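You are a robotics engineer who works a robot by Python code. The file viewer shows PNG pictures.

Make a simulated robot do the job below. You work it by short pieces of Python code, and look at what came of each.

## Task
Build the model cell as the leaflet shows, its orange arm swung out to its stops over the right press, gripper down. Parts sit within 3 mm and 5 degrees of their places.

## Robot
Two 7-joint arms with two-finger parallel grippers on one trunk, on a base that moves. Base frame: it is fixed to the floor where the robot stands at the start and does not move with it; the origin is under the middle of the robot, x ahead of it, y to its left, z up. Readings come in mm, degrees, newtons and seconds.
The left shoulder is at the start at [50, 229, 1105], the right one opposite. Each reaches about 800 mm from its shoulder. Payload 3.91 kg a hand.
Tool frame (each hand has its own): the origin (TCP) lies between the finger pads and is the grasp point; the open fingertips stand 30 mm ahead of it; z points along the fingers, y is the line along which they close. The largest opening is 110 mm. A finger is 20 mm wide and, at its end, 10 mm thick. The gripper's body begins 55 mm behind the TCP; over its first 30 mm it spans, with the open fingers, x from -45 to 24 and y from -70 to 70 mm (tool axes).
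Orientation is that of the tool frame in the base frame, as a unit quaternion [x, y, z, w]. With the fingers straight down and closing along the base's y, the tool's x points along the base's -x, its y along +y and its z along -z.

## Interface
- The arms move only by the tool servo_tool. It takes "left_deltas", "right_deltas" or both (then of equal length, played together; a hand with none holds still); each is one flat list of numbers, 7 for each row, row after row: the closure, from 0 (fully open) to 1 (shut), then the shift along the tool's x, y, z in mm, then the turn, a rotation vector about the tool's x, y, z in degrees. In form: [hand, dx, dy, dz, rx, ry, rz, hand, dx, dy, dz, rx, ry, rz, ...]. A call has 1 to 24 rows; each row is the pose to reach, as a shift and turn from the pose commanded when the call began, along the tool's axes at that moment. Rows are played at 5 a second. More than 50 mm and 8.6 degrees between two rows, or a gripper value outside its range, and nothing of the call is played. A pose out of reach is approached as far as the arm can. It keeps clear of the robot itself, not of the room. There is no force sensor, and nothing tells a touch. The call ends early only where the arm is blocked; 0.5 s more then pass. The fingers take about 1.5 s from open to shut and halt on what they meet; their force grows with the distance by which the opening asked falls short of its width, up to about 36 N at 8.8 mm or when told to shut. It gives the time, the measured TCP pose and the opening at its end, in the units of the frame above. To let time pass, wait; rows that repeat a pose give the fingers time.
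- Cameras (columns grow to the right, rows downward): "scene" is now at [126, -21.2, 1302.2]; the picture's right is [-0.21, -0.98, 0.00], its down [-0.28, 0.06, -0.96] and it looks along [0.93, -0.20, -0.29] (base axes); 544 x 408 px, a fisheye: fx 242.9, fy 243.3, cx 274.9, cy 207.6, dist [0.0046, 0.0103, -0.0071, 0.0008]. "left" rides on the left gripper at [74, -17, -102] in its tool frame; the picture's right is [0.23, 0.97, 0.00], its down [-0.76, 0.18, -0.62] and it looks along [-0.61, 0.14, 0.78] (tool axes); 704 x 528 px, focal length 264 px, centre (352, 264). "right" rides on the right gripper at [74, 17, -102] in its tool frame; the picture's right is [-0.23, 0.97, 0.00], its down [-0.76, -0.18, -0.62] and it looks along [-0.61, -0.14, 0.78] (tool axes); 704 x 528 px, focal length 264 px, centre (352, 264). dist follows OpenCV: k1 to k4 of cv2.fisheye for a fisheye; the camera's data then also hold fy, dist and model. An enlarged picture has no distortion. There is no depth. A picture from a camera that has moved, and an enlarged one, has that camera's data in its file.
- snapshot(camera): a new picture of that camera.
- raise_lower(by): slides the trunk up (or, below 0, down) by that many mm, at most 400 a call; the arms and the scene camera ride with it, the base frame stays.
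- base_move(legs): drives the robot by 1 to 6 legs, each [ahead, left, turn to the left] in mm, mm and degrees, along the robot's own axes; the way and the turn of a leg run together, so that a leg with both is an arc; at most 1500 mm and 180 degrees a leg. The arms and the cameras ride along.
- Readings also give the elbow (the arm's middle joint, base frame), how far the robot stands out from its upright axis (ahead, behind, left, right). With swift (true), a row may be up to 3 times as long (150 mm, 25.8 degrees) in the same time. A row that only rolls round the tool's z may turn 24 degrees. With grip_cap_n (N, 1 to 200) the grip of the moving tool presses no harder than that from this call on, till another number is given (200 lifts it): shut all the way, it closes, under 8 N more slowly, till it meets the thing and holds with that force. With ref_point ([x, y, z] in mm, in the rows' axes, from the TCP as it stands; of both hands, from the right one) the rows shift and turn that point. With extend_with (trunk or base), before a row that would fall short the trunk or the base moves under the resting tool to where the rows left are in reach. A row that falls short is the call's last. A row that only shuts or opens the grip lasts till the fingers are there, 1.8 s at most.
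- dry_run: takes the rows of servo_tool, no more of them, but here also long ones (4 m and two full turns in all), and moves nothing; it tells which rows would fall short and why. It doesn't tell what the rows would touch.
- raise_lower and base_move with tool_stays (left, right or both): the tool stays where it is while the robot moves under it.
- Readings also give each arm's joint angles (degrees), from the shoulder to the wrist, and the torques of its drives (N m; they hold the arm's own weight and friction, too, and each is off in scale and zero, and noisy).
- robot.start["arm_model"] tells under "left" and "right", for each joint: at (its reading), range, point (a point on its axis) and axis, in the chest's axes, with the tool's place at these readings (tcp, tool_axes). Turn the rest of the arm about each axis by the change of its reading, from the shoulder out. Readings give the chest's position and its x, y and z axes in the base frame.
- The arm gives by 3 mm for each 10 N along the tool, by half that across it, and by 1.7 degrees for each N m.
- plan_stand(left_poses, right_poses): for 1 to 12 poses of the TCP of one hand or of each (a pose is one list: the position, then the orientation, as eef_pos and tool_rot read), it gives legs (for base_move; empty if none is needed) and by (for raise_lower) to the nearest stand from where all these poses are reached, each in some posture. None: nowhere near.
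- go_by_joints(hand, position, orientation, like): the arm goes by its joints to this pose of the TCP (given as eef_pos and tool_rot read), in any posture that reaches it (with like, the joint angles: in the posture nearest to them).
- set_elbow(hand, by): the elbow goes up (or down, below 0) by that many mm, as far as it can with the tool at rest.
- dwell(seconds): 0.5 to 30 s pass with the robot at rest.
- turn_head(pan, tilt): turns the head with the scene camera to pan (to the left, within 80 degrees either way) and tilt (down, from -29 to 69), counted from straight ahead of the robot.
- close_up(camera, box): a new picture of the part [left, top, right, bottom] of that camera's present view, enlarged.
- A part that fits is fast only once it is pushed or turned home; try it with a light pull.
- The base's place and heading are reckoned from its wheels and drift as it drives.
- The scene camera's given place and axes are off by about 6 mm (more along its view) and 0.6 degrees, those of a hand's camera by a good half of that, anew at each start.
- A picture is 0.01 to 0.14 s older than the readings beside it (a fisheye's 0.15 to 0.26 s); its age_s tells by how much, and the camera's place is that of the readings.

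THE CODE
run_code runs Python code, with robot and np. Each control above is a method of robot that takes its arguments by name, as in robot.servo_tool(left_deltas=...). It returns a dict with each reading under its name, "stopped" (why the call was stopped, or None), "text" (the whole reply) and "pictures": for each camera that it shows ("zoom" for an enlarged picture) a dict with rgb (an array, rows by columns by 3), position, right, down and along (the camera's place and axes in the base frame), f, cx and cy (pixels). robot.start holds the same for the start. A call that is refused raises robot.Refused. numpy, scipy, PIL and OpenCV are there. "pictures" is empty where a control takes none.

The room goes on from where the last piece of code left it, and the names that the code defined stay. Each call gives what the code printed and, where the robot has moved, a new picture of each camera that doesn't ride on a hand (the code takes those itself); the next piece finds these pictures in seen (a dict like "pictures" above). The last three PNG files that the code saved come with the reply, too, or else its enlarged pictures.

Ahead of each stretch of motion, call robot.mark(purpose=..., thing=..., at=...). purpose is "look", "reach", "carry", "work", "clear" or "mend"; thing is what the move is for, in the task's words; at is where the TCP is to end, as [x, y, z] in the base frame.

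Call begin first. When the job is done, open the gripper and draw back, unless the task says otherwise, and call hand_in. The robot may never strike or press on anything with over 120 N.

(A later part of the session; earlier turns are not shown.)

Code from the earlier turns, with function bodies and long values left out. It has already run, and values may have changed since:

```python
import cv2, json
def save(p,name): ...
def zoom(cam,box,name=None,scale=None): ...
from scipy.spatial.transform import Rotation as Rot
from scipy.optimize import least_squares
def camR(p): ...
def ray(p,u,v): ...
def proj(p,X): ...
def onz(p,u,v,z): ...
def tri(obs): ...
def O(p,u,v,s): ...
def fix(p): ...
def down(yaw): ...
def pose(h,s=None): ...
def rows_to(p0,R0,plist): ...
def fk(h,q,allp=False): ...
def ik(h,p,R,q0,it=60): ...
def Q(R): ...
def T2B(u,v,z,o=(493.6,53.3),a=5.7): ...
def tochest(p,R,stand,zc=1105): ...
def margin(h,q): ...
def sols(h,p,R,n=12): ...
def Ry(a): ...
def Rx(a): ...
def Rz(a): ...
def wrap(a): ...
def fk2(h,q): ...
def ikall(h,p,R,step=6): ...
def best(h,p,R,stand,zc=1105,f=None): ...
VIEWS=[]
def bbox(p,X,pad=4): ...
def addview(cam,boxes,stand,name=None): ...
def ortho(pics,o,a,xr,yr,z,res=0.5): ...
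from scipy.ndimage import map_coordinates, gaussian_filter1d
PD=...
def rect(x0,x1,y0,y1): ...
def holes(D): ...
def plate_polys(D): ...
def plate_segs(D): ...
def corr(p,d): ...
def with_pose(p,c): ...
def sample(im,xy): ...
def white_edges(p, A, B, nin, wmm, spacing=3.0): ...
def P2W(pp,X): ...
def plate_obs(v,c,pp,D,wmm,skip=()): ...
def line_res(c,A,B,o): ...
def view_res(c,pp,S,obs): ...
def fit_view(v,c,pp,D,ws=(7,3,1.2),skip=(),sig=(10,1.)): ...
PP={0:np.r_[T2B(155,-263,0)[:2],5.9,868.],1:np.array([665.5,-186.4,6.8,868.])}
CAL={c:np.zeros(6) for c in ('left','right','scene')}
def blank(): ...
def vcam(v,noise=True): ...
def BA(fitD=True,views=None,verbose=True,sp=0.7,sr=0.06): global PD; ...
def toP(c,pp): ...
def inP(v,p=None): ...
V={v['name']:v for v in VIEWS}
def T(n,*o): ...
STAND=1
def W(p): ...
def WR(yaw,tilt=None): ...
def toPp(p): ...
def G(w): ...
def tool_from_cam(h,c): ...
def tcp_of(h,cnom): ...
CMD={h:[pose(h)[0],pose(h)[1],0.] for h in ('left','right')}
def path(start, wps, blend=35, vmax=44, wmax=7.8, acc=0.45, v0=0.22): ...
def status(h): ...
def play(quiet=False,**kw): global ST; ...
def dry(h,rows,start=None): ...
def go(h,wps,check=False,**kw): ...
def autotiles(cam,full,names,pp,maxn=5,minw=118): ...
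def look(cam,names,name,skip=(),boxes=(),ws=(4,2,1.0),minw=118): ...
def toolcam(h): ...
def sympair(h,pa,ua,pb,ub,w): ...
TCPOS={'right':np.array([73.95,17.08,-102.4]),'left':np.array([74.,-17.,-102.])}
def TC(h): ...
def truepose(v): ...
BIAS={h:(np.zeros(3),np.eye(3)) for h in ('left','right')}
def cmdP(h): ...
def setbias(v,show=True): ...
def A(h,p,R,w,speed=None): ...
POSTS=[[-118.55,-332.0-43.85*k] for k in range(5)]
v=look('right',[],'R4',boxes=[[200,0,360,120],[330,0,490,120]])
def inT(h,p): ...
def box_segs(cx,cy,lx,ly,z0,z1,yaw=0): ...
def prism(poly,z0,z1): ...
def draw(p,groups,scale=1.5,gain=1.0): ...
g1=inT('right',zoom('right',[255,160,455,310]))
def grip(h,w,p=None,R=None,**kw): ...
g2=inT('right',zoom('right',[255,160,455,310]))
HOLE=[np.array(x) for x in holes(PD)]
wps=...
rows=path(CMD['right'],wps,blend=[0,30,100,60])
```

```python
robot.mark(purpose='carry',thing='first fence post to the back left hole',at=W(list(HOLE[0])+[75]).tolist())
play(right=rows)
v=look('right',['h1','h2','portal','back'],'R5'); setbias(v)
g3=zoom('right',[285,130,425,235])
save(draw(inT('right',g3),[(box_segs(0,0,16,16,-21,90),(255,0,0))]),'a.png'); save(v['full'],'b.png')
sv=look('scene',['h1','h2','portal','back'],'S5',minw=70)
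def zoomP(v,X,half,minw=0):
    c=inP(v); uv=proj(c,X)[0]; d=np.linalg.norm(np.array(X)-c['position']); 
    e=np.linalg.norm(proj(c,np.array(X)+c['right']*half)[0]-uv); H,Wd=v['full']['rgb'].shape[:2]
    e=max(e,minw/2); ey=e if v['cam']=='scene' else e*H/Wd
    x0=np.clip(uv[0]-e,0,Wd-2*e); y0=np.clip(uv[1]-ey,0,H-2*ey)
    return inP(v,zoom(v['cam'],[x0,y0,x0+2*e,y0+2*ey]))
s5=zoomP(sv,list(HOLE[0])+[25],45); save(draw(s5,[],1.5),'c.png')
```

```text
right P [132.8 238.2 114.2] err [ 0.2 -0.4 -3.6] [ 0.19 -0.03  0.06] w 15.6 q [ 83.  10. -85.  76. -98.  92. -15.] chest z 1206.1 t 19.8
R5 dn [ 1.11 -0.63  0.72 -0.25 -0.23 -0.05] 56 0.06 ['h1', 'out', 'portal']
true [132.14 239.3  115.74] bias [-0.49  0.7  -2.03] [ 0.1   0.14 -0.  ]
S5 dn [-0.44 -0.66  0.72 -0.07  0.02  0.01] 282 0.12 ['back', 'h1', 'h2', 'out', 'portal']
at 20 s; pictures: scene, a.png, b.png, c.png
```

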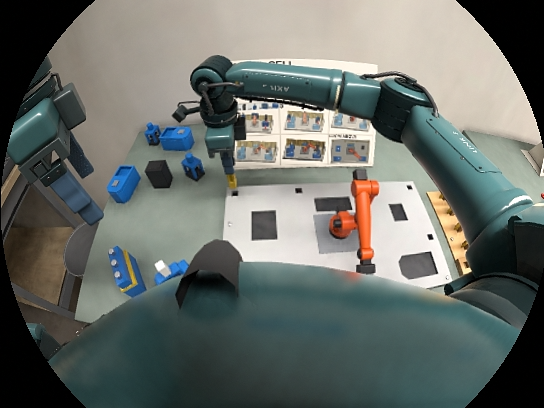

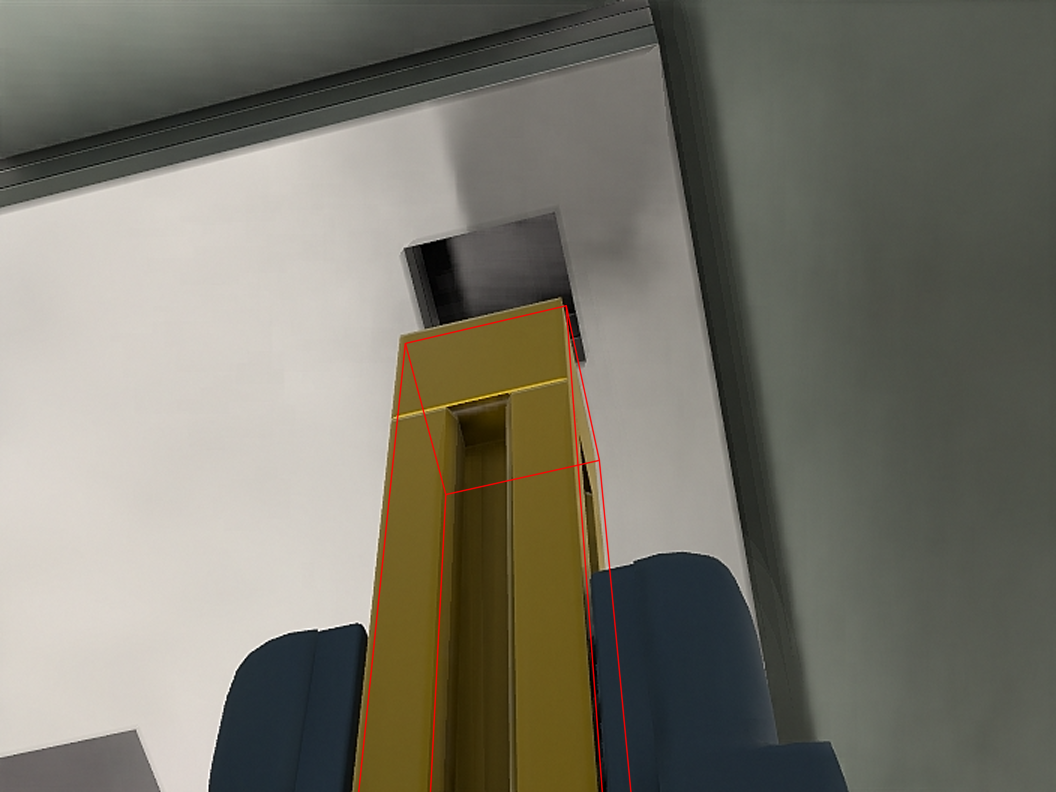

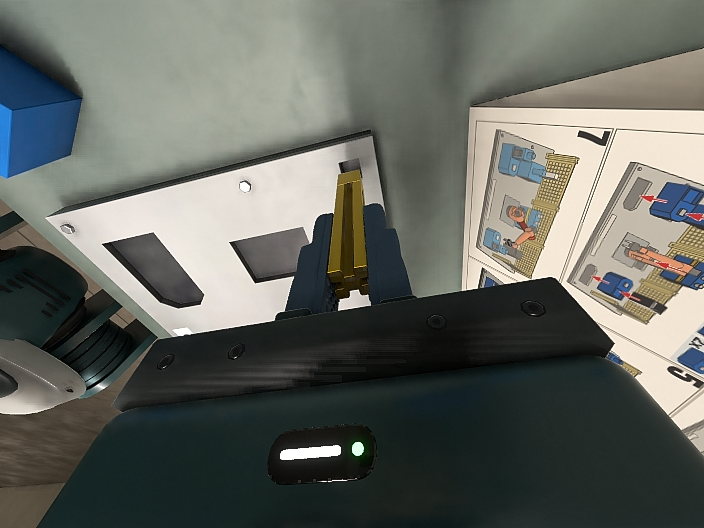

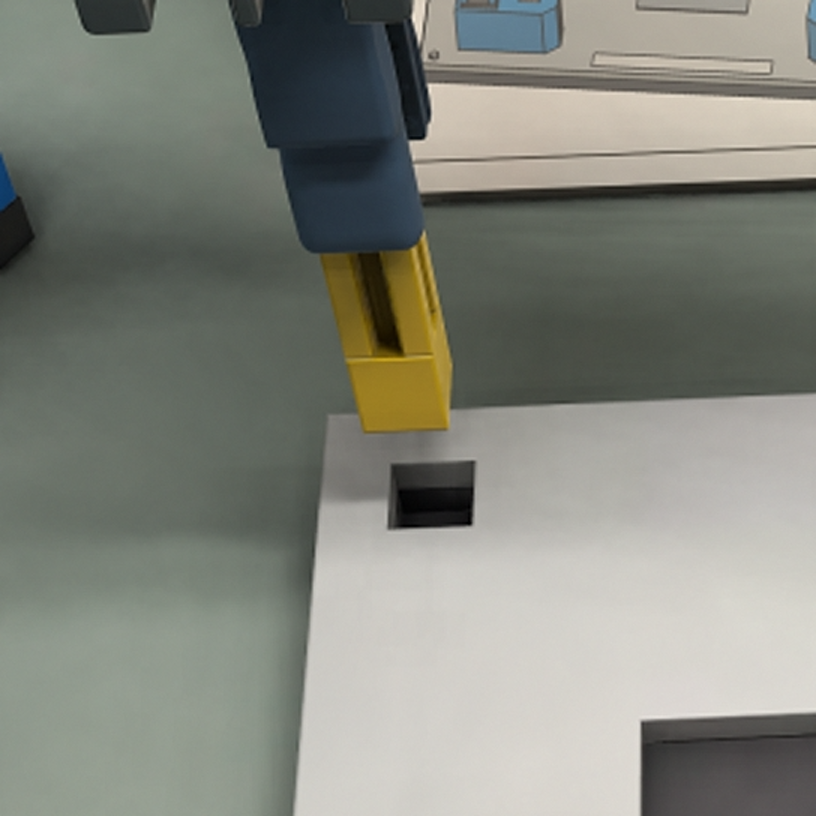

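```python
v=V['R5']
v['tiles']+=[g3,zoom('right',[95,215,225,312]),zoom('right',[40,165,240,315]),zoom('right',[220,205,338,293])]
d,obs,r=fit_view(v,vcam(v,False),PP[1],PD,ws=(2,1),sig=(1.5,.15)); v['obs']=obs; v['dn']=d; print(d,len(r),{k:(len(o),line_res(vcam(v),*P2W(PP[1],plate_segs(PD)[k]),o).mean().round(2)) for k,o in obs.items()})
CH={'yellow':lambda c:(c[...,0]+c[...,1])/2-c[...,2],'blue':lambda c:c[...,2]-c[...,0],'dark':lambda c:-c.mean(-1)}
def chan_edges(p,A_,B_,inside,chan,wmm,thr=12,spacing=2.5,nmax=14,valid=None):
    L=np.linalg.norm(B_-A_); n=int(np.clip(L/spacing,3,nmax)); m=min(1.8/L,.25); ts=np.linspace(m,1-m,n); X=A_+ts[:,None]*(B_-A_)
    if (((X-p['position'])@p['along'])<20).any(): return []
    H,Wd=p['rgb'].shape[:2]; uv=proj(p,X); tg=proj(p,X+(B_-A_)/L)-uv; ui=proj(p,inside)[0]; out=[]
    for k in range(n):
        if valid is not None and not valid(X[k]): continue
        t=tg[k]/np.linalg.norm(tg[k]); nv=np.array([-t[1],t[0]])
        if nv@(ui-uv[k])>0: nv=-nv
        w=wmm*p['f']/((X[k]-p['position'])@p['along'])+4
        e=np.array([uv[k]+nv*w,uv[k]-nv*w])
        if e.min()<2 or e[:,0].max()>Wd-2 or e[:,1].max()>H-2: continue
        s=np.arange(-w,w,.25); xy=uv[k]+s[:,None,None]*nv+np.arange(-2,3)[None,:,None]*t
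        c=sample(p['rgb'],xy).mean(1); g=CH[chan](c); d=-gaussian_filter1d(g,3,order=1); d[:12]=0; d[-12:]=0; i=int(np.argmax(d))
        if i<14 or i>len(s)-15: continue
        gi=g[i-14:i-8].mean(); go_=g[i+8:i+14].mean()
        if gi-go_<thr or (chan!='dark' and go_>0.55*gi): continue
        ww=np.clip(d[i-7:i+8]-0.3*d[i],0,None); s0=(ww*s[i-7:i+8]).sum()/ww.sum(); q=uv[k]+s0*nv
        out.append([(q[0]-p['cx'])/p['f'],(q[1]-p['cy'])/p['f'],1.])
    return out
def sil(poly,z0,z1,cam):   # silhouette edges of a convex prism (ccw poly), camera in the same frame
    n=len(poly); P=np.array(poly,float); fr=[]
    for i in range(n):
        e=P[(i+1)%n]-P[i]; fr.append(np.array([e[1],-e[0]])@(cam[:2]-P[i])>0)
    top=cam[2]>z1; bot=cam[2]<z0; S=[]
    for i in range(n):
        a,b=P[i],P[(i+1)%n]
        if fr[i]!=top: S.append([[*a,z1],[*b,z1]])
        if fr[i]!=bot: S.append([[*a,z0],[*b,z0]])
        if fr[i]!=fr[i-1]: S.append([[*a,z0],[*a,z1]])
    return np.array(S,float)
def xf(x,X): return np.array(X,float)@Rot.from_rotvec(x[3:6],degrees=True).as_matrix().T@Rz(x[6]).T+x[:3]
def fit_part(pics,solids,x0,sig,ws=(2.5,1.2,.6),prior=None,show=True):
    # x: position, small turn, and a fixed yaw; solids: (poly,z0,z1,chan)
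    x=np.array(x0,float); x0=np.array(x0,float)
    for w in ws:
        obs=[]; R=Rz(x[6])@Rot.from_rotvec(x[3:6],degrees=True).as_matrix()
        for p in pics:
            cl=R.T@(p['position']-x[:3])
            for so in solids:
                poly,z0,z1,ch=so[:4]; ins=xf(x,[*np.mean(poly,0),(z0+z1)/2])
                for s in sil(poly,z0,z1,cl):
                    if len(so)>4 and not so[4](s): continue
                    a,b=xf(x,s); o=chan_edges(p,a,b,ins,ch,w)
                    if len(o)>=2: obs.append((p,s,np.array(o),np.linalg.norm((a+b)/2-p['position'])/1000))
        def res(y): return [line_res(p,*xf(np.r_[y,x[6]],s),o)*d for p,s,o,d in obs]
        def f(y): return np.concatenate([r/0.15 for r in res(y)]+[(y-x0[:6])/sig]+([prior(np.r_[y,x[6]])] if prior else []))
        nob=sum(len(o[2]) for o in obs)
        def loss(z):
            rho=np.array([z,np.ones_like(z),np.zeros_like(z)]); k=(w/0.6)**2; t=1+z[:nob]/k; rho[0,:nob]=k*np.log(t); rho[1,:nob]=1/t; return rho
        so_=least_squares(f,x[:6],loss=loss); x[:6]=so_.x
    sd=np.sqrt(np.diag(np.linalg.inv(so_.jac.T@so_.jac)))
    if show: print('part',x,'sd',sd,[(len(r),round(float(np.median(r)),2)) for r in res(x[:6])])
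    return x
PS=rect(-8,8,-8,8)
def notop(z): return lambda s: not(s[0][2]==z and s[1][2]==z)
g3p=inP(v,g3); tp,tR=truepose(v); print(tp)
x=fit_part([g3p,s5],[(PS,0,55,'yellow',notop(55))],[*(tp+tR@[0,0,91]),0,0,0,0],[2,2,3,1,1,1])
print('in tool',tR.T@(x[:3]-tp),'to hole',HOLE[0]-x[:2])
def part_segs(x,solids): return np.concatenate([xf(x,prism(s[0],s[1],s[2]).reshape(-1,3)).reshape(-1,2,3) for s in solids])
PSEG=lambda: list(plate_segs(PD).values())
save(draw(g3p,[(part_segs(x,[(PS,0,55)]),(255,0,0)),(PSEG(),(0,255,0))]),'a.png'); save(draw(s5,[(part_segs(x,[(PS,0,55)]),(255,0,0)),(PSEG(),(0,255,0))]),'b.png')
```

```text
[ 0.34 -0.74  0.54 -0.28 -0.06 -0.04] 288 {('h1', 1): (6, np.float64(-0.4)), ('h1', 2): (4, np.float64(-0.03)), ('h1', 3): (6, np.float64(0.84)), ('portal', 0): (16, np.float64(0.08)), ('portal', 1): (12, np.float64(0.0)), ('portal', 2): (33, np.float64(-0.12)), ('portal', 3): (32, np.float64(-0.37)), ('pl', 0): (20, np.float64(-0.05)), ('pl', 1): (12, np.float64(-0.04)), ('pl', 2): (28, np.float64(-0.14)), ('pl', 3): (28, np.float64(0.02)), ('pl', 4): (28, np.float64(0.17)), ('pl', 5): (12, np.float64(-0.3)), ('out', 0): (24, np.float64(-0.11)), ('out', 1): (10, np.float64(-0.03)), ('out', 3): (17, np.float64(0.11))}
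[131.8  239.53 115.85]
part [131.77 240.32  28.89   0.03  -0.05  -0.05   0.  ] sd [0.05 0.05 0.1  0.13 0.12 0.23] [(6, 0.0), (6, 0.09), (6, 0.58), (14, -0.02), (6, 0.0), (9, -0.02), (6, -0.03), (12, 0.05)]
in tool [ 1.27 -0.17 86.95] to hole [-0.26 -0.54]
at 20 s; pictures: a.png, b.png
```

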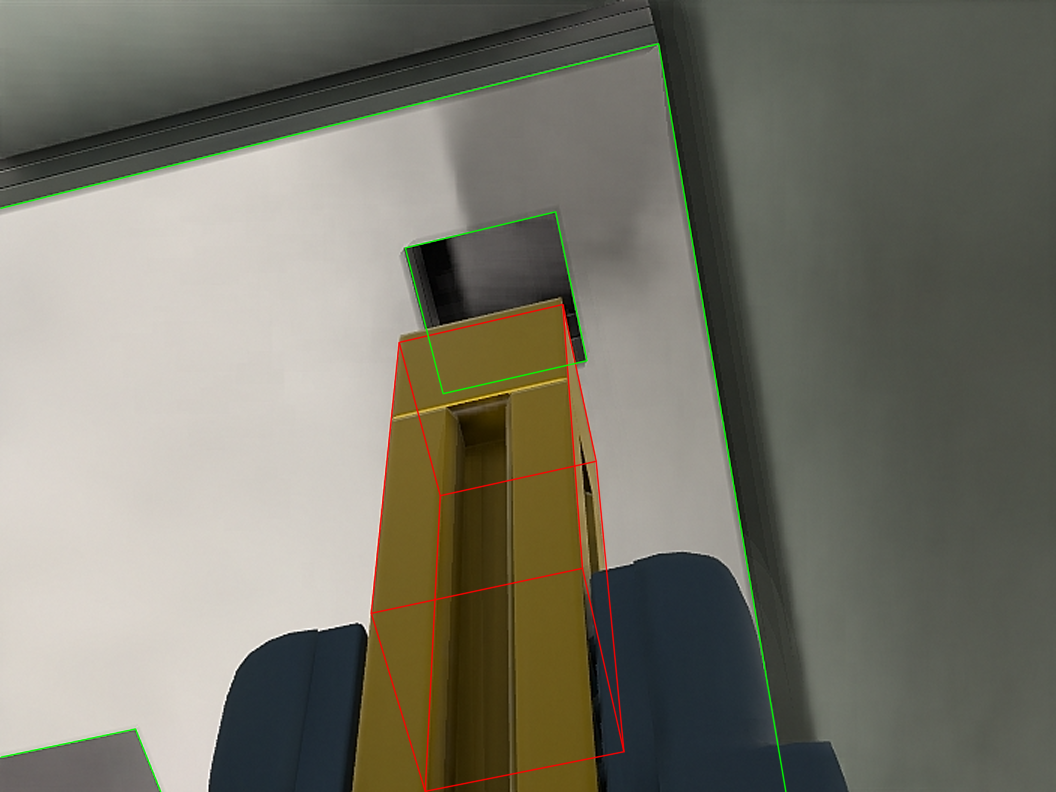

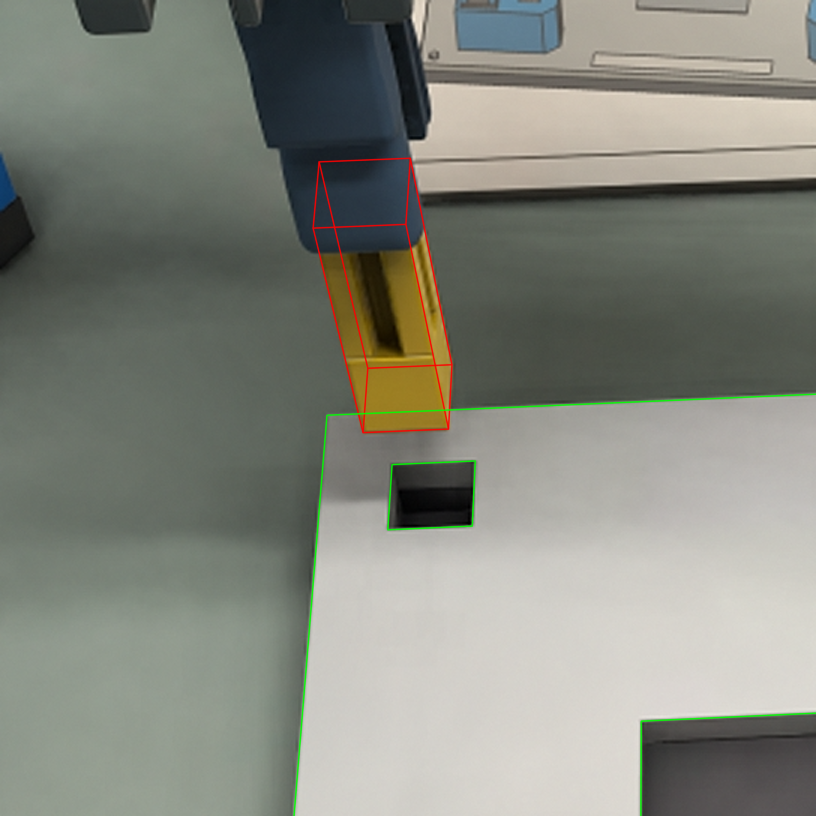

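```python
g4=inP(v,zoom('right',[285,130,425,235])); s6=zoomP(sv,list(HOLE[0])+[25],45)
print(g4['age_s'],s6['age_s'],robot.snapshot(camera='right')['text'])
x=fit_part([g4,s6],[(PS,0,55,'yellow',notop(55))],[*(tp+tR@[0,0,91]),0,0,0,0],[2,2,3,1,1,1])
ST=robot.dwell(seconds=0.5); status('right')
g4=inP(v,zoom('right',[285,130,425,235])); s6=zoomP(sv,list(HOLE[0])+[25],45)
x=fit_part([g4,s6],[(PS,0,55,'yellow',notop(55))],[*(tp+tR@[0,0,91]),0,0,0,0],[2,2,3,1,1,1])
s7=zoomP(sv,list(HOLE[0])+[20],25)
save(draw(s7,[],2),'a.png')
```

```text
0.051 0.164 taken
part [131.77 240.32  28.9    0.03  -0.05  -0.06   0.  ] sd [0.05 0.05 0.1  0.13 0.12 0.23] [(6, 0.0), (6, 0.08), (6, 0.59), (14, -0.01), (6, 0.0), (9, -0.02), (6, -0.03), (12, 0.04)]
right P [132.6 237.9 114.5] err [ 0.1 -0.7 -3.3] [ 0.19 -0.03  0.06] w 15.6 q [ 83.  10. -85.  76. -98.  92. -15.] chest z 1206.1 t 20.3
part [131.67 239.78  26.96   0.1   -0.18   0.18   0.  ] sd [0.05 0.05 0.1  0.14 0.12 0.23] [(6, 0.01), (6, 0.05), (6, 0.46), (14, 0.01), (6, 0.01), (9, 0.01), (6, -0.03), (12, 0.04)]
at 20 s; pictures: scene, a.png
```

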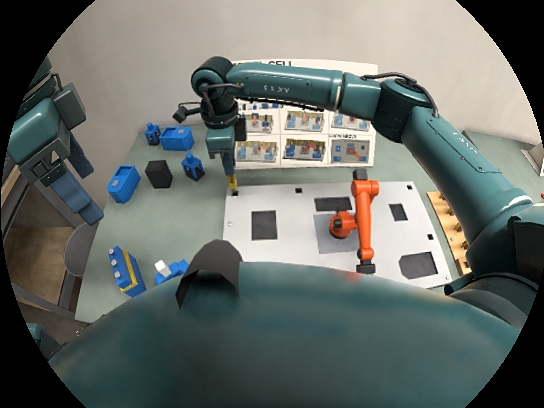

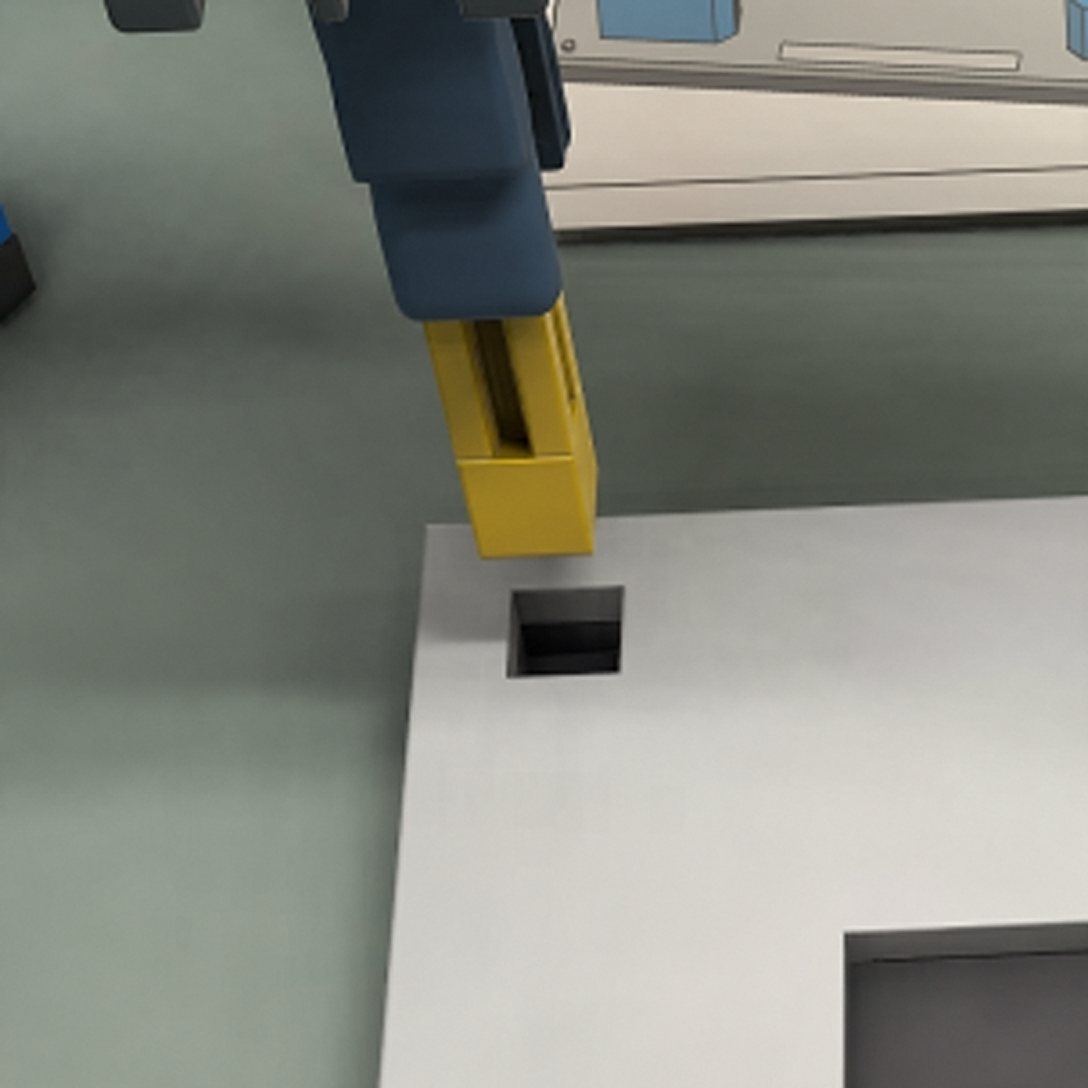

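```python
VIEWS.remove(V['R5']); 
v=look('right',['h1','portal'],'R5',boxes=[[285,130,425,235],[95,215,225,312],[40,165,240,315]],ws=(2,1)); setbias(v)
sv=look('scene',['h1','h2','portal','back'],'S5b',minw=70); VIEWS.remove(V['S5'])
BA(verbose=False); print(CAL,PP[1],PD['hs'],PD['hp'],v['dn']); setbias(v)
g4=inP(v,g4); s6=inP(sv,s6); tp,tR=truepose(v)
x=fit_part([g4,s6],[(PS,0,55,'yellow',notop(55))],[*(tp+tR@[0,0,88]),0,0,0,0],[2,2,3,1,1,1])
HOLE=[np.array(x_) for x_ in holes(PD)]
print('in tool',tR.T@(x[:3]-tp),'to hole',HOLE[0]-x[:2]); blank()
```

```text
Traceback (most recent call last):
  File "code41", line 2, in <module>
    VIEWS.remove(V['R5']);
    ~~~~~~~~~~~~^^^^^^^^^
ValueError: The truth value of an array with more than one element is ambiguous. Use a.any() or a.all()
at 20 s; pictures: none, as the robot has not moved
```

```python
def drop(*names): VIEWS[:]=[w for w in VIEWS if w['name'] not in names]
drop('R5','S5','R4')
v=look('right',['h1','portal'],'R5',boxes=[[285,130,425,235],[95,215,225,312],[40,165,240,315]],ws=(2,1)); setbias(v)
sv=look('scene',['h1','h2','portal','back'],'S5',minw=70)
BA(verbose=False); print(CAL,PP[1],PD['hs'],PD['hp'],v['dn']); setbias(v)
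g4=inP(v,g4); s6=inP(sv,s6); tp,tR=truepose(v)
x=fit_part([g4,s6],[(PS,0,55,'yellow',notop(55))],[*(tp+tR@[0,0,88]),0,0,0,0],[2,2,3,1,1,1])
HOLE=[np.array(x_) for x_ in holes(PD)]
print('in tool',tR.T@(x[:3]-tp),'to hole',HOLE[0]-x[:2]); blank()
```

```text
R5 dn [ 0.36 -0.66  0.66 -0.27 -0.05 -0.05] 250 0.11 ['h1', 'out', 'pl', 'portal']
true [131.73 239.11 116.11] bias [-0.91  0.51 -1.66] [0.04 0.03 0.1 ]
S5 dn [-0.81 -0.69  0.48 -0.07  0.03 -0.  ] 274 0.12 ['back', 'h1', 'h2', 'out', 'portal']
{'left': array([ 0.36,  1.46,  1.34,  0.28, -0.14,  0.3 ]), 'right': array([-0.08,  0.26, -1.21,  0.12,  0.1 ,  0.12]), 'scene': array([-2.07,  0.91,  4.16,  0.39, -0.15,  0.23])} [ 665.35 -184.78    6.61  871.73] 16.48883612798227 159.92039375840397 [ 0.11  0.06  0.24 -0.05 -0.01 -0.03]
true [131.74 239.25 116.62] bias [-0.76  0.83 -1.17] [ 0.24 -0.07  0.12]
part [131.64 239.91  27.12  -0.11   0.08   0.1    0.  ] sd [0.04 0.04 0.09 0.13 0.11 0.22] [(6, 0.0), (7, 0.04), (6, -0.08), (14, -0.04), (6, -0.07), (9, -0.05), (6, 0.05), (12, 0.02)]
in tool [ 0.83 -0.36 89.49] to hole [-0.09 -0.03]
at 20 s; pictures: none, as the robot has not moved
```

```python
def settle(t=0.5):
    global ST
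    ST=robot.dwell(seconds=t)
def rel(h,d,rot=None,w=None,speed=None):
    R=CMD[h][1]; Pz=Rz(PP[STAND][2])
    if rot is not None: R=Rot.from_rotvec(Pz@np.array(rot,float),degrees=True).as_matrix()@R
    return (CMD[h][0]+Pz@np.array(d,float),R,CMD[h][2] if w is None else G(w))+((speed,) if speed else ())
def viewP(cam,name,pts,skip=(),half=32,keep=False,ws=(2.5,1.0),minw=118):
    # zoom on given plate points, register to the plate
    full=robot.snapshot(camera=cam)['pictures'][cam]
    v=dict(cam=cam,stand=STAND,full=full,name=name,st=ST,tiles=[],cmd=[np.array(x) for x in CMD.get(cam,[0])]); c=inP(v); H,Wd=full['rgb'].shape[:2]
    for X in pts:
        hf=X[3] if len(X)>3 else half; X=np.array(X[:3],float)
        if (X-c['position'])@c['along']<30: continue
        uv=proj(c,X)[0]
        if not(-20<uv[0]<Wd+20 and -20<uv[1]<H+20): continue
        e=max(np.linalg.norm(proj(c,X+c['right']*hf)[0]-uv),(minw if cam!='scene' else 60)/2); e=min(e,160); ey=e if cam=='scene' else e*H/Wd
        x0=np.clip(uv[0]-e,0,Wd-2*e); y0=np.clip(uv[1]-ey,0,H-2*ey); v['tiles'].append(zoom(cam,[x0,y0,x0+2*e,y0+2*ey]))
    d,obs,r=fit_view(v,vcam(v),PP[STAND],PD,ws=ws,skip=skip,sig=(1.2,.12)); v['obs']=obs; v['dn']=d
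    print(name,'dn',d,len(r),np.median(np.abs(r)).round(2) if len(r) else None,sorted(set(k[0] for k in obs)))
    V[name]=v
    if keep: VIEWS.append(v)
    return v
def measure_post(hi,others,foot,name,skip=(),scene=True,keep=False):
    hx,hy=HOLE[hi]
    v=viewP('right',name,[[hx,hy,5,45]]+others,skip=skip,keep=keep); tp,tR=truepose(v); pics=[inP(v,v['tiles'][0])]; f0=tp+tR@foot
    if scene:
        sv=viewP('scene',name+'s',[[hx,hy,max(f0[2],0)+10,50]]+others,skip=skip); pics.append(inP(sv,sv['tiles'][0]))
    zb=max(0,-f0[2]+2.5); keepf=notop(55) if zb==0 else (lambda s: s[0][2]!=s[1][2])
    x=fit_part(pics,[(PS,zb,55,'yellow',keepf)],[*f0,0,0,0,0],[1.5,1.5,1.5 if scene else .25,.6,.6,.6])
    print('tcp',tp,'in tool',tR.T@(x[:3]-tp),'to hole',HOLE[hi]-x[:2],'foot z',x[2].round(2))
    ims=[cv2.resize(draw(p,[(part_segs(x,[(PS,0,55)]),(255,0,0)),(PSEG(),(0,255,0))],1.0),None,fx=528/p['rgb'].shape[0],fy=528/p['rgb'].shape[0]) for p in pics]
    save(np.hstack(ims),'a.png'); return x,tR.T@(x[:3]-tp),v
FOOT=tR.T@(x[:3]-tp)
go('right',[rel('right',[*(HOLE[0]-x[:2]),2.5-x[2]],speed=12)]); settle()
OTH1=[[36,170,0,55],[-90,185,0,60]]
x,ft,v=measure_post(0,OTH1,FOOT,'R6')
```

```text
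right P [132.6 236.2  92. ] err [ 0.5 -2.2 -1.2] [ 0.19 -0.03  0.06] w 15.6 q [ 81.  10. -87.  76. -99.  90. -15.] chest z 1206.1 t 21.4
R6 dn [-0.01 -0.6   0.64 -0.03  0.05 -0.02] 107 0.1 ['out', 'pl', 'portal']
R6s dn [ 0.07 -0.03  0.71 -0.01 -0.02  0.  ] 93 0.06 ['h1', 'out', 'portal']
part [131.77 238.67   3.95   0.22  -0.17   0.02   0.  ] sd [0.04 0.04 0.1  0.13 0.11 0.21] [(6, -0.02), (7, 0.02), (6, 0.1), (14, -0.01), (6, -0.0), (9, 0.0), (6, -0.03), (12, 0.04)]
tcp [131.81 238.19  92.96] in tool [ 0.85 -0.28 89.01] to hole [-0.22  1.21] foot z 3.95
at 22 s; pictures: scene, a.png
```

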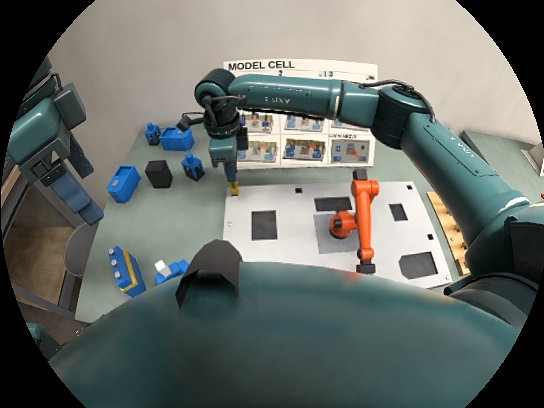

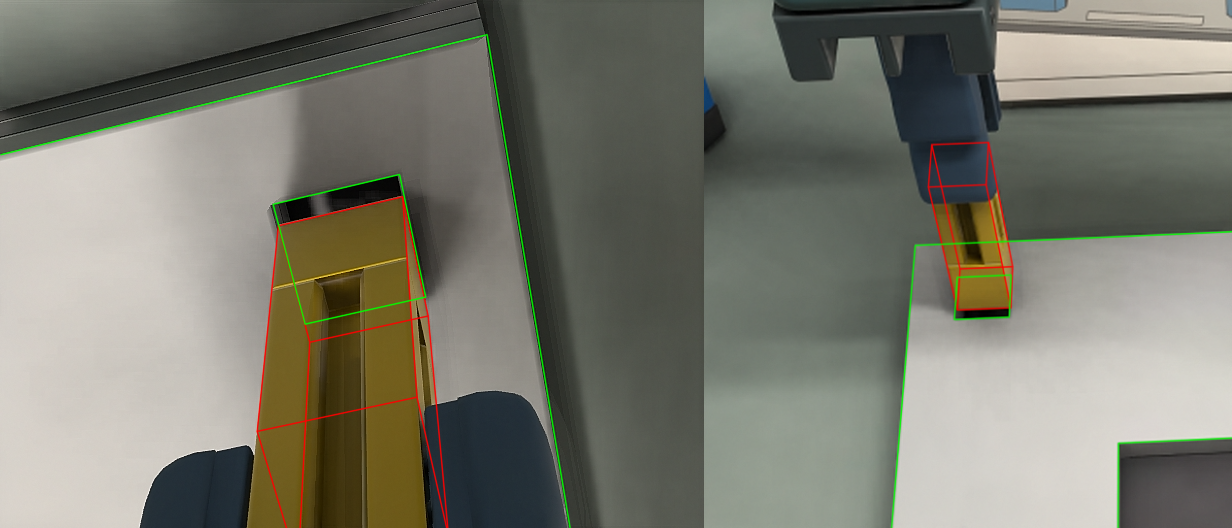

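```python
LOG=[]
def nudge(h,d,rot=None,n=2):
    a=rel(h,np.array(d)*0.6,None if rot is None else np.array(rot)*0.6); b=rel(h,d,rot); play(**{h:[a,b][-n:]},quiet=True); settle(); status(h)
FOOT=(FOOT+ft)/2
x0=x.copy(); d=np.r_[HOLE[0]-x[:2],1.5-x[2]]; nudge('right',d)
x,ft,v=measure_post(0,OTH1,FOOT,'R7'); print('asked',d,'got',x[:3]-x0[:3])
```

```text
right P [132.5 238.6  89.9] err [ 0.4 -1.  -0.8] [ 0.19 -0.03  0.06] w 15.6 q [ 81.   9. -87.  75. -99.  90. -15.] chest z 1206.1 t 22.9
R7 dn [-0.18 -0.87  1.09 -0.22  0.16 -0.07] 104 0.1 ['out', 'pl', 'portal']
R7s dn [ 0.26  0.01  0.63 -0.   -0.04  0.  ] 100 0.07 ['h1', 'out', 'portal']
part [131.56 240.19   1.34  -0.01  -0.04   0.18   0.  ] sd [0.08 0.08 1.5  0.17 0.16 0.24] [(6, 0.03), (14, -0.02), (9, -0.03), (12, 0.02)]
tcp [131.65 239.79  90.6 ] in tool [ 0.83 -0.31 89.25] to hole [-0.02 -0.31] foot z 1.34
asked [-0.22  1.21 -2.45] got [-0.21  1.52 -2.61]
at 23 s; pictures: scene, a.png
```

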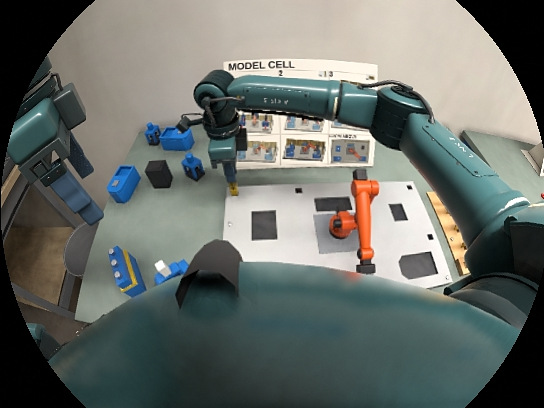

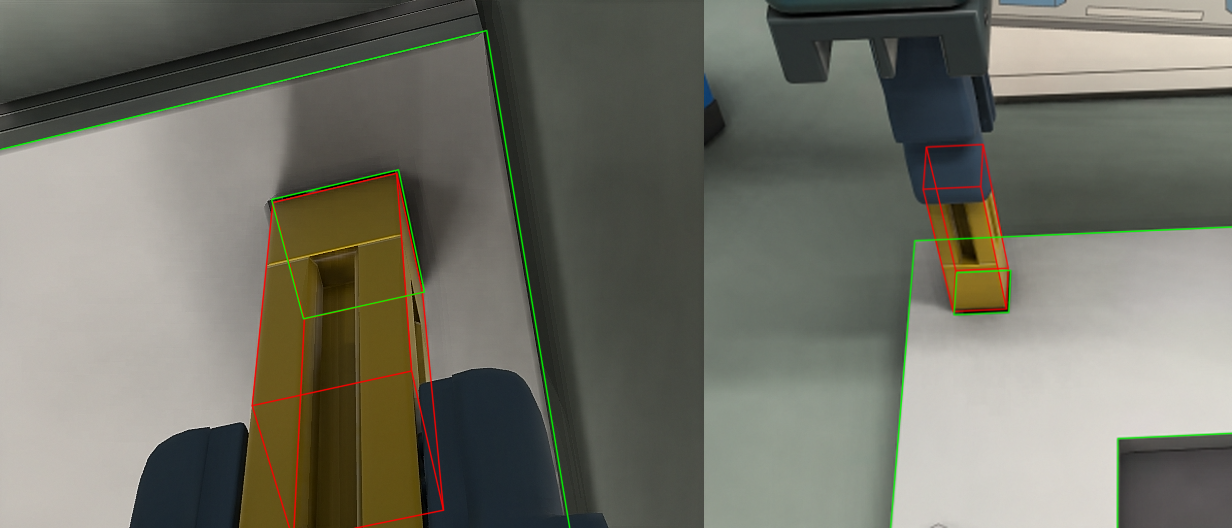

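```python
def torq(h): return np.array(ST[h+'_joint torques'])
t0=torq('right'); tp0=truepose(v)[0]
play(right=[rel('right',[0,-.28,-.8]),rel('right',[0,-.28,-2.5]),rel('right',[0,-.28,-4.5]),rel('right',[0,-.28,-6.5])],quiet=True); settle(); status('right')
x,ft,v=measure_post(0,OTH1,FOOT,'R8'); print(truepose(v)[0]-tp0,t0,torq('right'))
```

```text
right P [131.5 239.6  85. ] err [-0.7  0.2  0.8] [0.26 0.05 0.05] w 15.6 q [  80.    9.  -87.   75. -100.   89.  -15.] chest z 1206.1 t 24.5
R8 dn [ 0.35 -0.23 -0.76 -0.08  0.07  0.11] 106 0.11 ['out', 'pl', 'portal']
R8s dn [ 0.26 -0.04  0.53 -0.01 -0.05 -0.05] 91 0.07 ['h1', 'out', 'portal']
part [131.3  240.15  -4.8   -0.04   0.04   0.18   0.  ] sd [0.09 0.1  1.5  0.2  0.18 0.25] [(6, 0.05), (14, -0.02), (8, -0.07), (12, 0.02)]
tcp [131.43 239.6   84.46] in tool [ 0.98 -0.28 89.25] to hole [ 0.25 -0.27] foot z -4.8
[-0.22 -0.19 -6.14] [14.37 -0.63  5.86  0.86  0.01  0.   -0.05] [14.57 -0.49  5.91  0.85 -0.06 -0.02 -0.07]
at 25 s; pictures: scene, a.png
```

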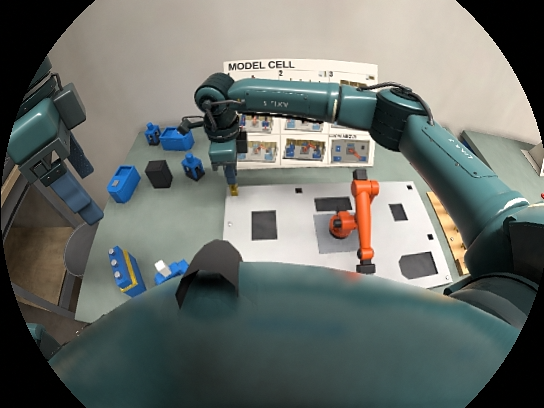

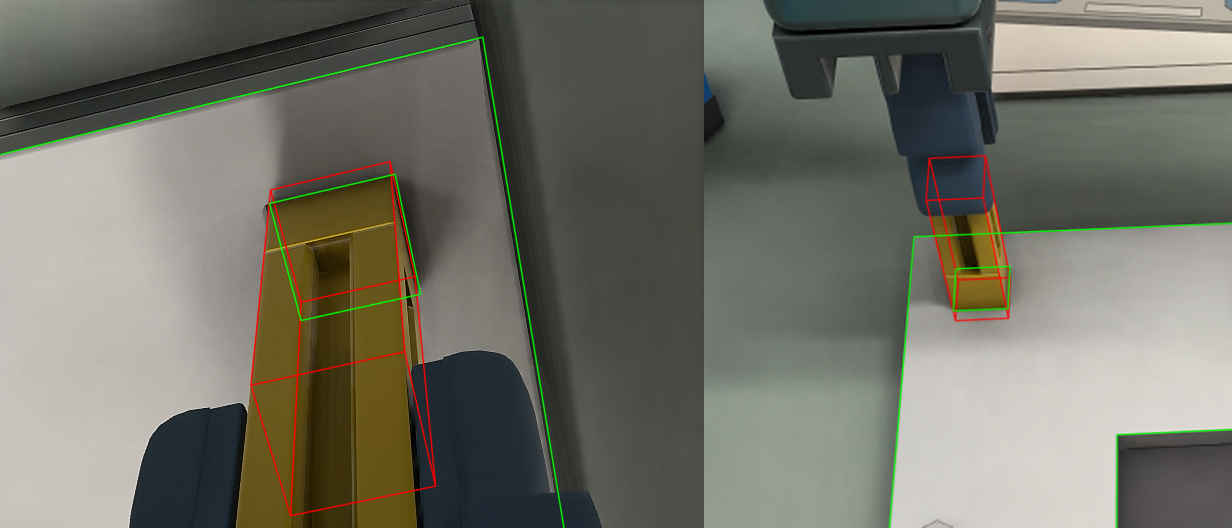

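```python
def jac(h):
    q=np.array(ST[h+'_joint angles']); p,R,pts_,axs=fk(h,q,True); return np.vstack([np.cross(axs,p-pts_).T/1000,axs.T])
def force(h,t0):
    J=jac(h); dt=torq(h)-t0; F=np.linalg.lstsq(J[:3].T,dt,rcond=None)[0]; return Rz(15.68-PP[STAND][2])@F
robot.mark(purpose='work',thing='press the first fence post home',at=W(list(HOLE[0])+[73]).tolist())
t0=torq('right'); tp0=truepose(v)[0]
go('right',[rel('right',[0.1,0,-15],speed=4)]); settle(); status('right')
x,ft,v=measure_post(0,OTH1,FOOT,'R9'); print(truepose(v)[0]-tp0,'F',force('right',t0),torq('right'))
```

```text
right P [132.3 239.3  73.9] err [0.  0.  4.7] [ 0.18  0.13 -0.11] w 15.6 q [  79.    9.  -88.   75. -100.   88.  -16.] chest z 1207.4 t 25.7
right P [132.3 239.4  73.9] err [0.  0.1 4.7] [ 0.18  0.13 -0.11] w 15.6 q [  79.    9.  -88.   74. -100.   88.  -16.] chest z 1207.2 t 26.2
R9 dn [ 0.74 -0.69  0.51 -0.13  0.09 -0.02] 104 0.1 ['out', 'pl', 'portal']
R9s dn [ 0.26  0.    0.58 -0.01 -0.05 -0.04] 90 0.07 ['h1', 'out', 'portal']
part [131.31 240.16 -14.78   0.01  -0.03   0.11   0.  ] sd [0.14 0.14 1.5  0.26 0.23 0.29] [(3, 0.06), (14, -0.01), (6, -0.05), (12, 0.02)]
tcp [131.32 239.54  74.47] in tool [ 1.06 -0.25 89.25] to hole [ 0.24 -0.28] foot z -14.78
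[-0.11 -0.05 -9.99] F [  0.99   2.28 -10.  ] [10.51 -0.84  3.31  0.37 -0.23 -0.43 -0.05]
at 26 s; pictures: scene, a.png
```

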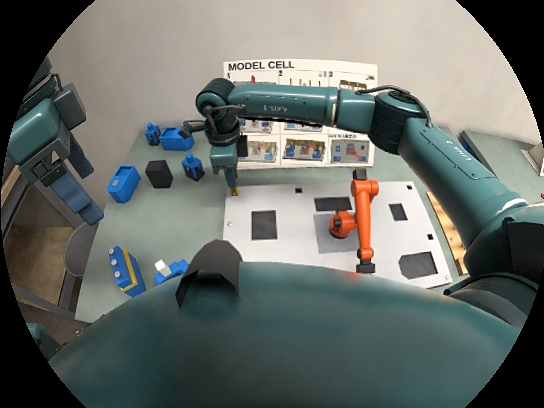

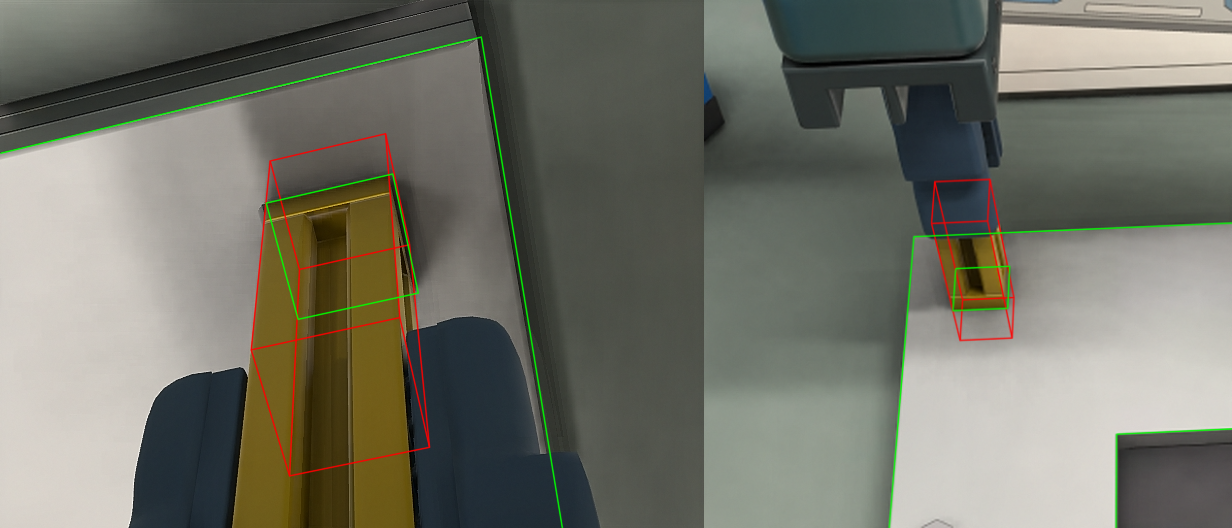

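```python
def onplane(p,u,v_,ax,val):
    o,d=ray(p,u,v_); return o+d*(val-o[ax])/d[ax]
c=inP(V['R5'],g4); col=c['rgb'][:, 260:270].mean((1,2))
for r_ in range(25,80,1): print(r_,int(col[r_]),round(onplane(c,265,r_+.5,1,PD['hy'])[2],1),end=' | ')
h5=inP(V['R1'],V['R1']['tiles'][1]); 
a=ortho([inP(V['R1'],t) for t in V['R1']['tiles']],HOLE[4],0,(-14,14),(-14,14),0,res=.06)
b=ortho([inP(V['R1'],t) for t in V['R1']['tiles']],HOLE[2],0,(-14,14),(-14,14),0,res=.06)
c2=ortho([inP(V['R5'],g4)],HOLE[0],0,(-14,14),(-14,14),0,res=.06)
save(cv2.convertScaleAbs(np.hstack([a,b,c2]),alpha=1.6),'a.png'); print(inP(V['R1'])['position'],inP(V['R5'])['position'])
```

```text
25 63 -29.1 | 26 62 -28.4 | 27 62 -27.6 | 28 62 -26.9 | 29 60 -26.2 | 30 60 -25.5 | 31 58 -24.8 | 32 61 -24.1 | 33 61 -23.3 | 34 61 -22.6 | 35 41 -21.9 | 36 23 -21.2 | 37 19 -20.5 | 38 23 -19.9 | 39 24 -19.2 | 40 27 -18.5 | 41 29 -17.8 | 42 28 -17.1 | 43 32 -16.5 | 44 39 -15.8 | 45 48 -15.1 | 46 38 -14.4 | 47 39 -13.8 | 48 40 -13.1 | 49 42 -12.5 | 50 42 -11.8 | 51 43 -11.2 | 52 43 -10.5 | 53 45 -9.9 | 54 44 -9.2 | 55 37 -8.6 | 56 54 -8.0 | 57 71 -7.3 | 58 71 -6.7 | 59 66 -6.1 | 60 67 -5.5 | 61 68 -4.8 | 62 68 -4.2 | 63 68 -3.6 | 64 68 -3.0 | 65 69 -2.4 | 66 67 -1.8 | 67 66 -1.2 | 68 81 -0.6 | 69 103 0.0 | 70 121 0.6 | 71 125 1.2 | 72 130 1.8 | 73 140 2.4 | 74 149 2.9 | 75 155 3.5 | 76 156 4.1 | 77 154 4.7 | 78 155 5.3 | 79 156 5.8 | [ -41.99 -116.9   433.19] [148.4  313.42 218.92]
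at 26 s; pictures: a.png
```

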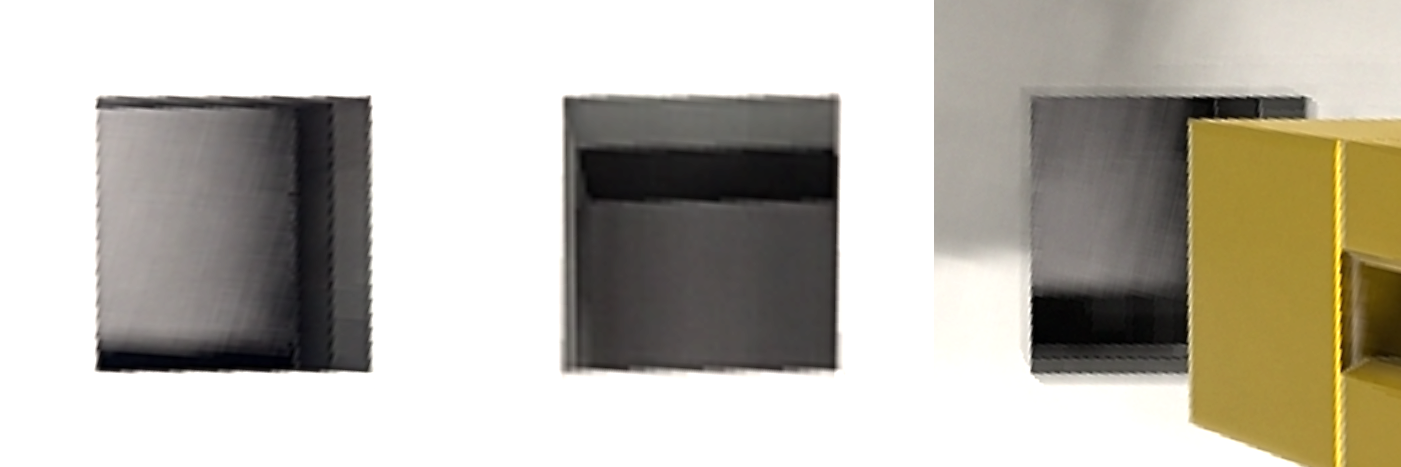

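```python
tp0=truepose(v)[0]
play(right=[rel('right',[0,0,-2]),rel('right',[0,0,-4.5])],quiet=True); status('right'); print('F',force('right',t0))
play(right=[rel('right',[0,0,4]),rel('right',[0,0,8]),rel('right',[0,0,10.5]),rel('right',[0,0,11.8])],quiet=True); settle(); status('right')
x,ft,v=measure_post(0,OTH1,FOOT,'R10'); print(truepose(v)[0]-tp0,'F',force('right',t0),torq('right'))
```

```text
right P [132.5 239.7  73.8] err [0.2 0.4 9.1] [-0.07  0.2   0.05] w 15.6 q [  79.    9.  -88.   74. -100.   88.  -16.] chest z 1207.0 t 26.8
F [  3.35   3.19 -18.07]
right P [132.6 239.4  76.1] err [ 0.3  0.1 -0.4] [0.08 0.37 0.05] w 15.6 q [  80.    9.  -87.   74. -100.   88.  -16.] chest z 1207.3 t 28.6
R10 dn [-0.51 -0.27  0.67 -0.21 -0.01 -0.04] 105 0.1 ['out', 'pl', 'portal']
R10s dn [ 0.33 -0.1   0.5  -0.02 -0.06 -0.05] 91 0.07 ['h1', 'out', 'portal']
part [131.3  240.18 -11.9    0.05   0.31   0.03   0.  ] sd [0.12 0.13 1.5  0.24 0.21 0.27] [(4, 0.05), (14, -0.01), (7, -0.06), (12, 0.01)]
tcp [131.9  239.49  77.35] in tool [ 1.05 -0.25 89.25] to hole [ 0.24 -0.3 ] foot z -11.9
[ 0.58 -0.05  2.89] F [2.55 0.74 0.04] [15.33 -0.15  6.08  0.29 -0.71 -0.16 -0.05]
at 29 s; pictures: scene, a.png
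```

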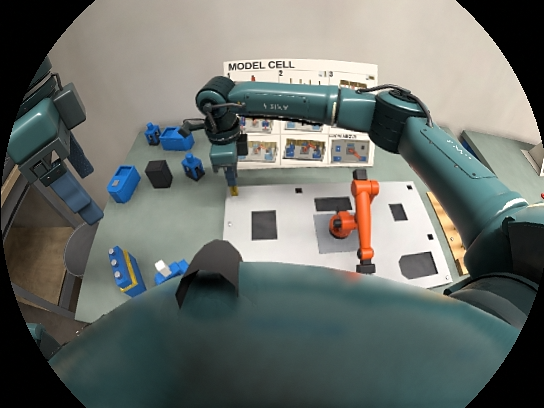

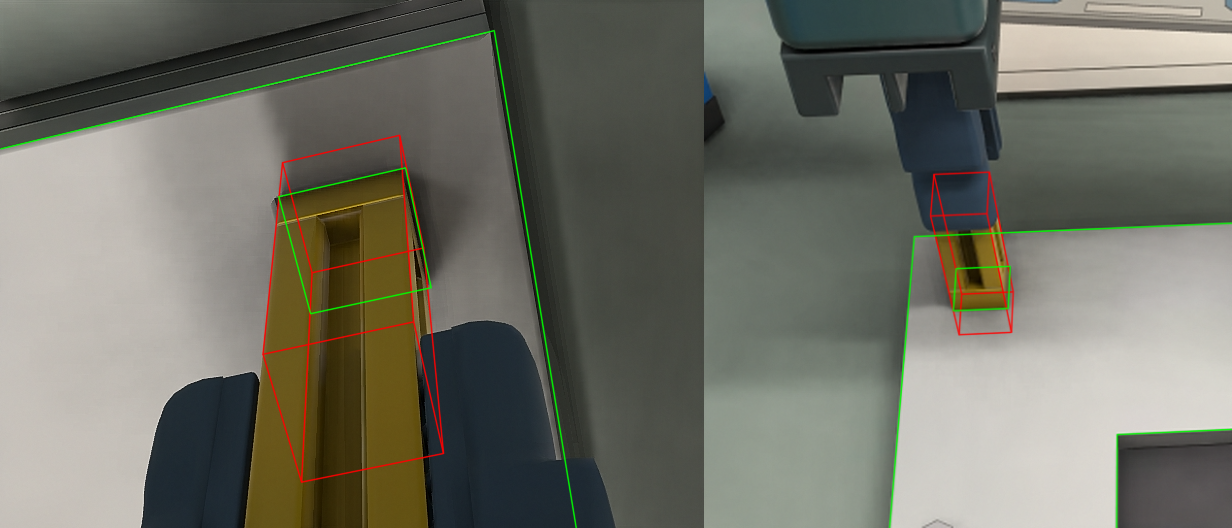

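```python
play(right=[rel('right',[-.2,0,-2.5]),rel('right',[-.3,0,-4.2])],quiet=True); status('right')
robot.mark(purpose='clear',thing='first fence post',at=W([131,240,205]).tolist())
grip('right',36,quiet=True)
def fetch_post(k,frm):
    BIAS['right']=(np.array([-.7,.5,0]),Rot.from_rotvec([.25,0,0],degrees=True).as_matrix())
    up=rel('right',[0,0,60],speed=25)
    via=[A('right',[frm[0],frm[1],195],-90,36)]+([A('right',[131,-150,195],-90,36)] if frm[1]>-100 else [])
    wps=[up]+via+[A('right',POSTS[k]+[195],-90,36),A('right',POSTS[k]+[125],-90,36),A('right',POSTS[k]+[75],-90,36,20)]
    robot.mark(purpose='reach',thing='fence post %d'%(k+1),at=W(POSTS[k]+[75]).tolist())
    go('right',wps,blend=[0,50]+([100] if len(via)>1 else [])+[60,0],check=True)
    p=inT('right',zoom('right',[255,160,455,310])); save(draw(p,[(box_segs(0,0,16,16,-21,80),(255,0,0))],1),'a.png')
fetch_post(1,HOLE[0])
```

```text
right P [132.6 240.1  74.4] err [0.5 0.8 2.1] [ 0.18  0.13 -0.02] w 15.6 q [  79.    9.  -88.   75. -100.   88.  -16.] chest z 1207.4 t 29.1
right P [-117.  -375.2   76.8] err [0.7 1.2 1.8] [0.09 0.02 0.03] w 35.6 q [  88.  129. -102.  116.  -95.   77.  -93.] chest z 1203.2 t 35.9
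at 36 s; pictures: scene, a.png
```

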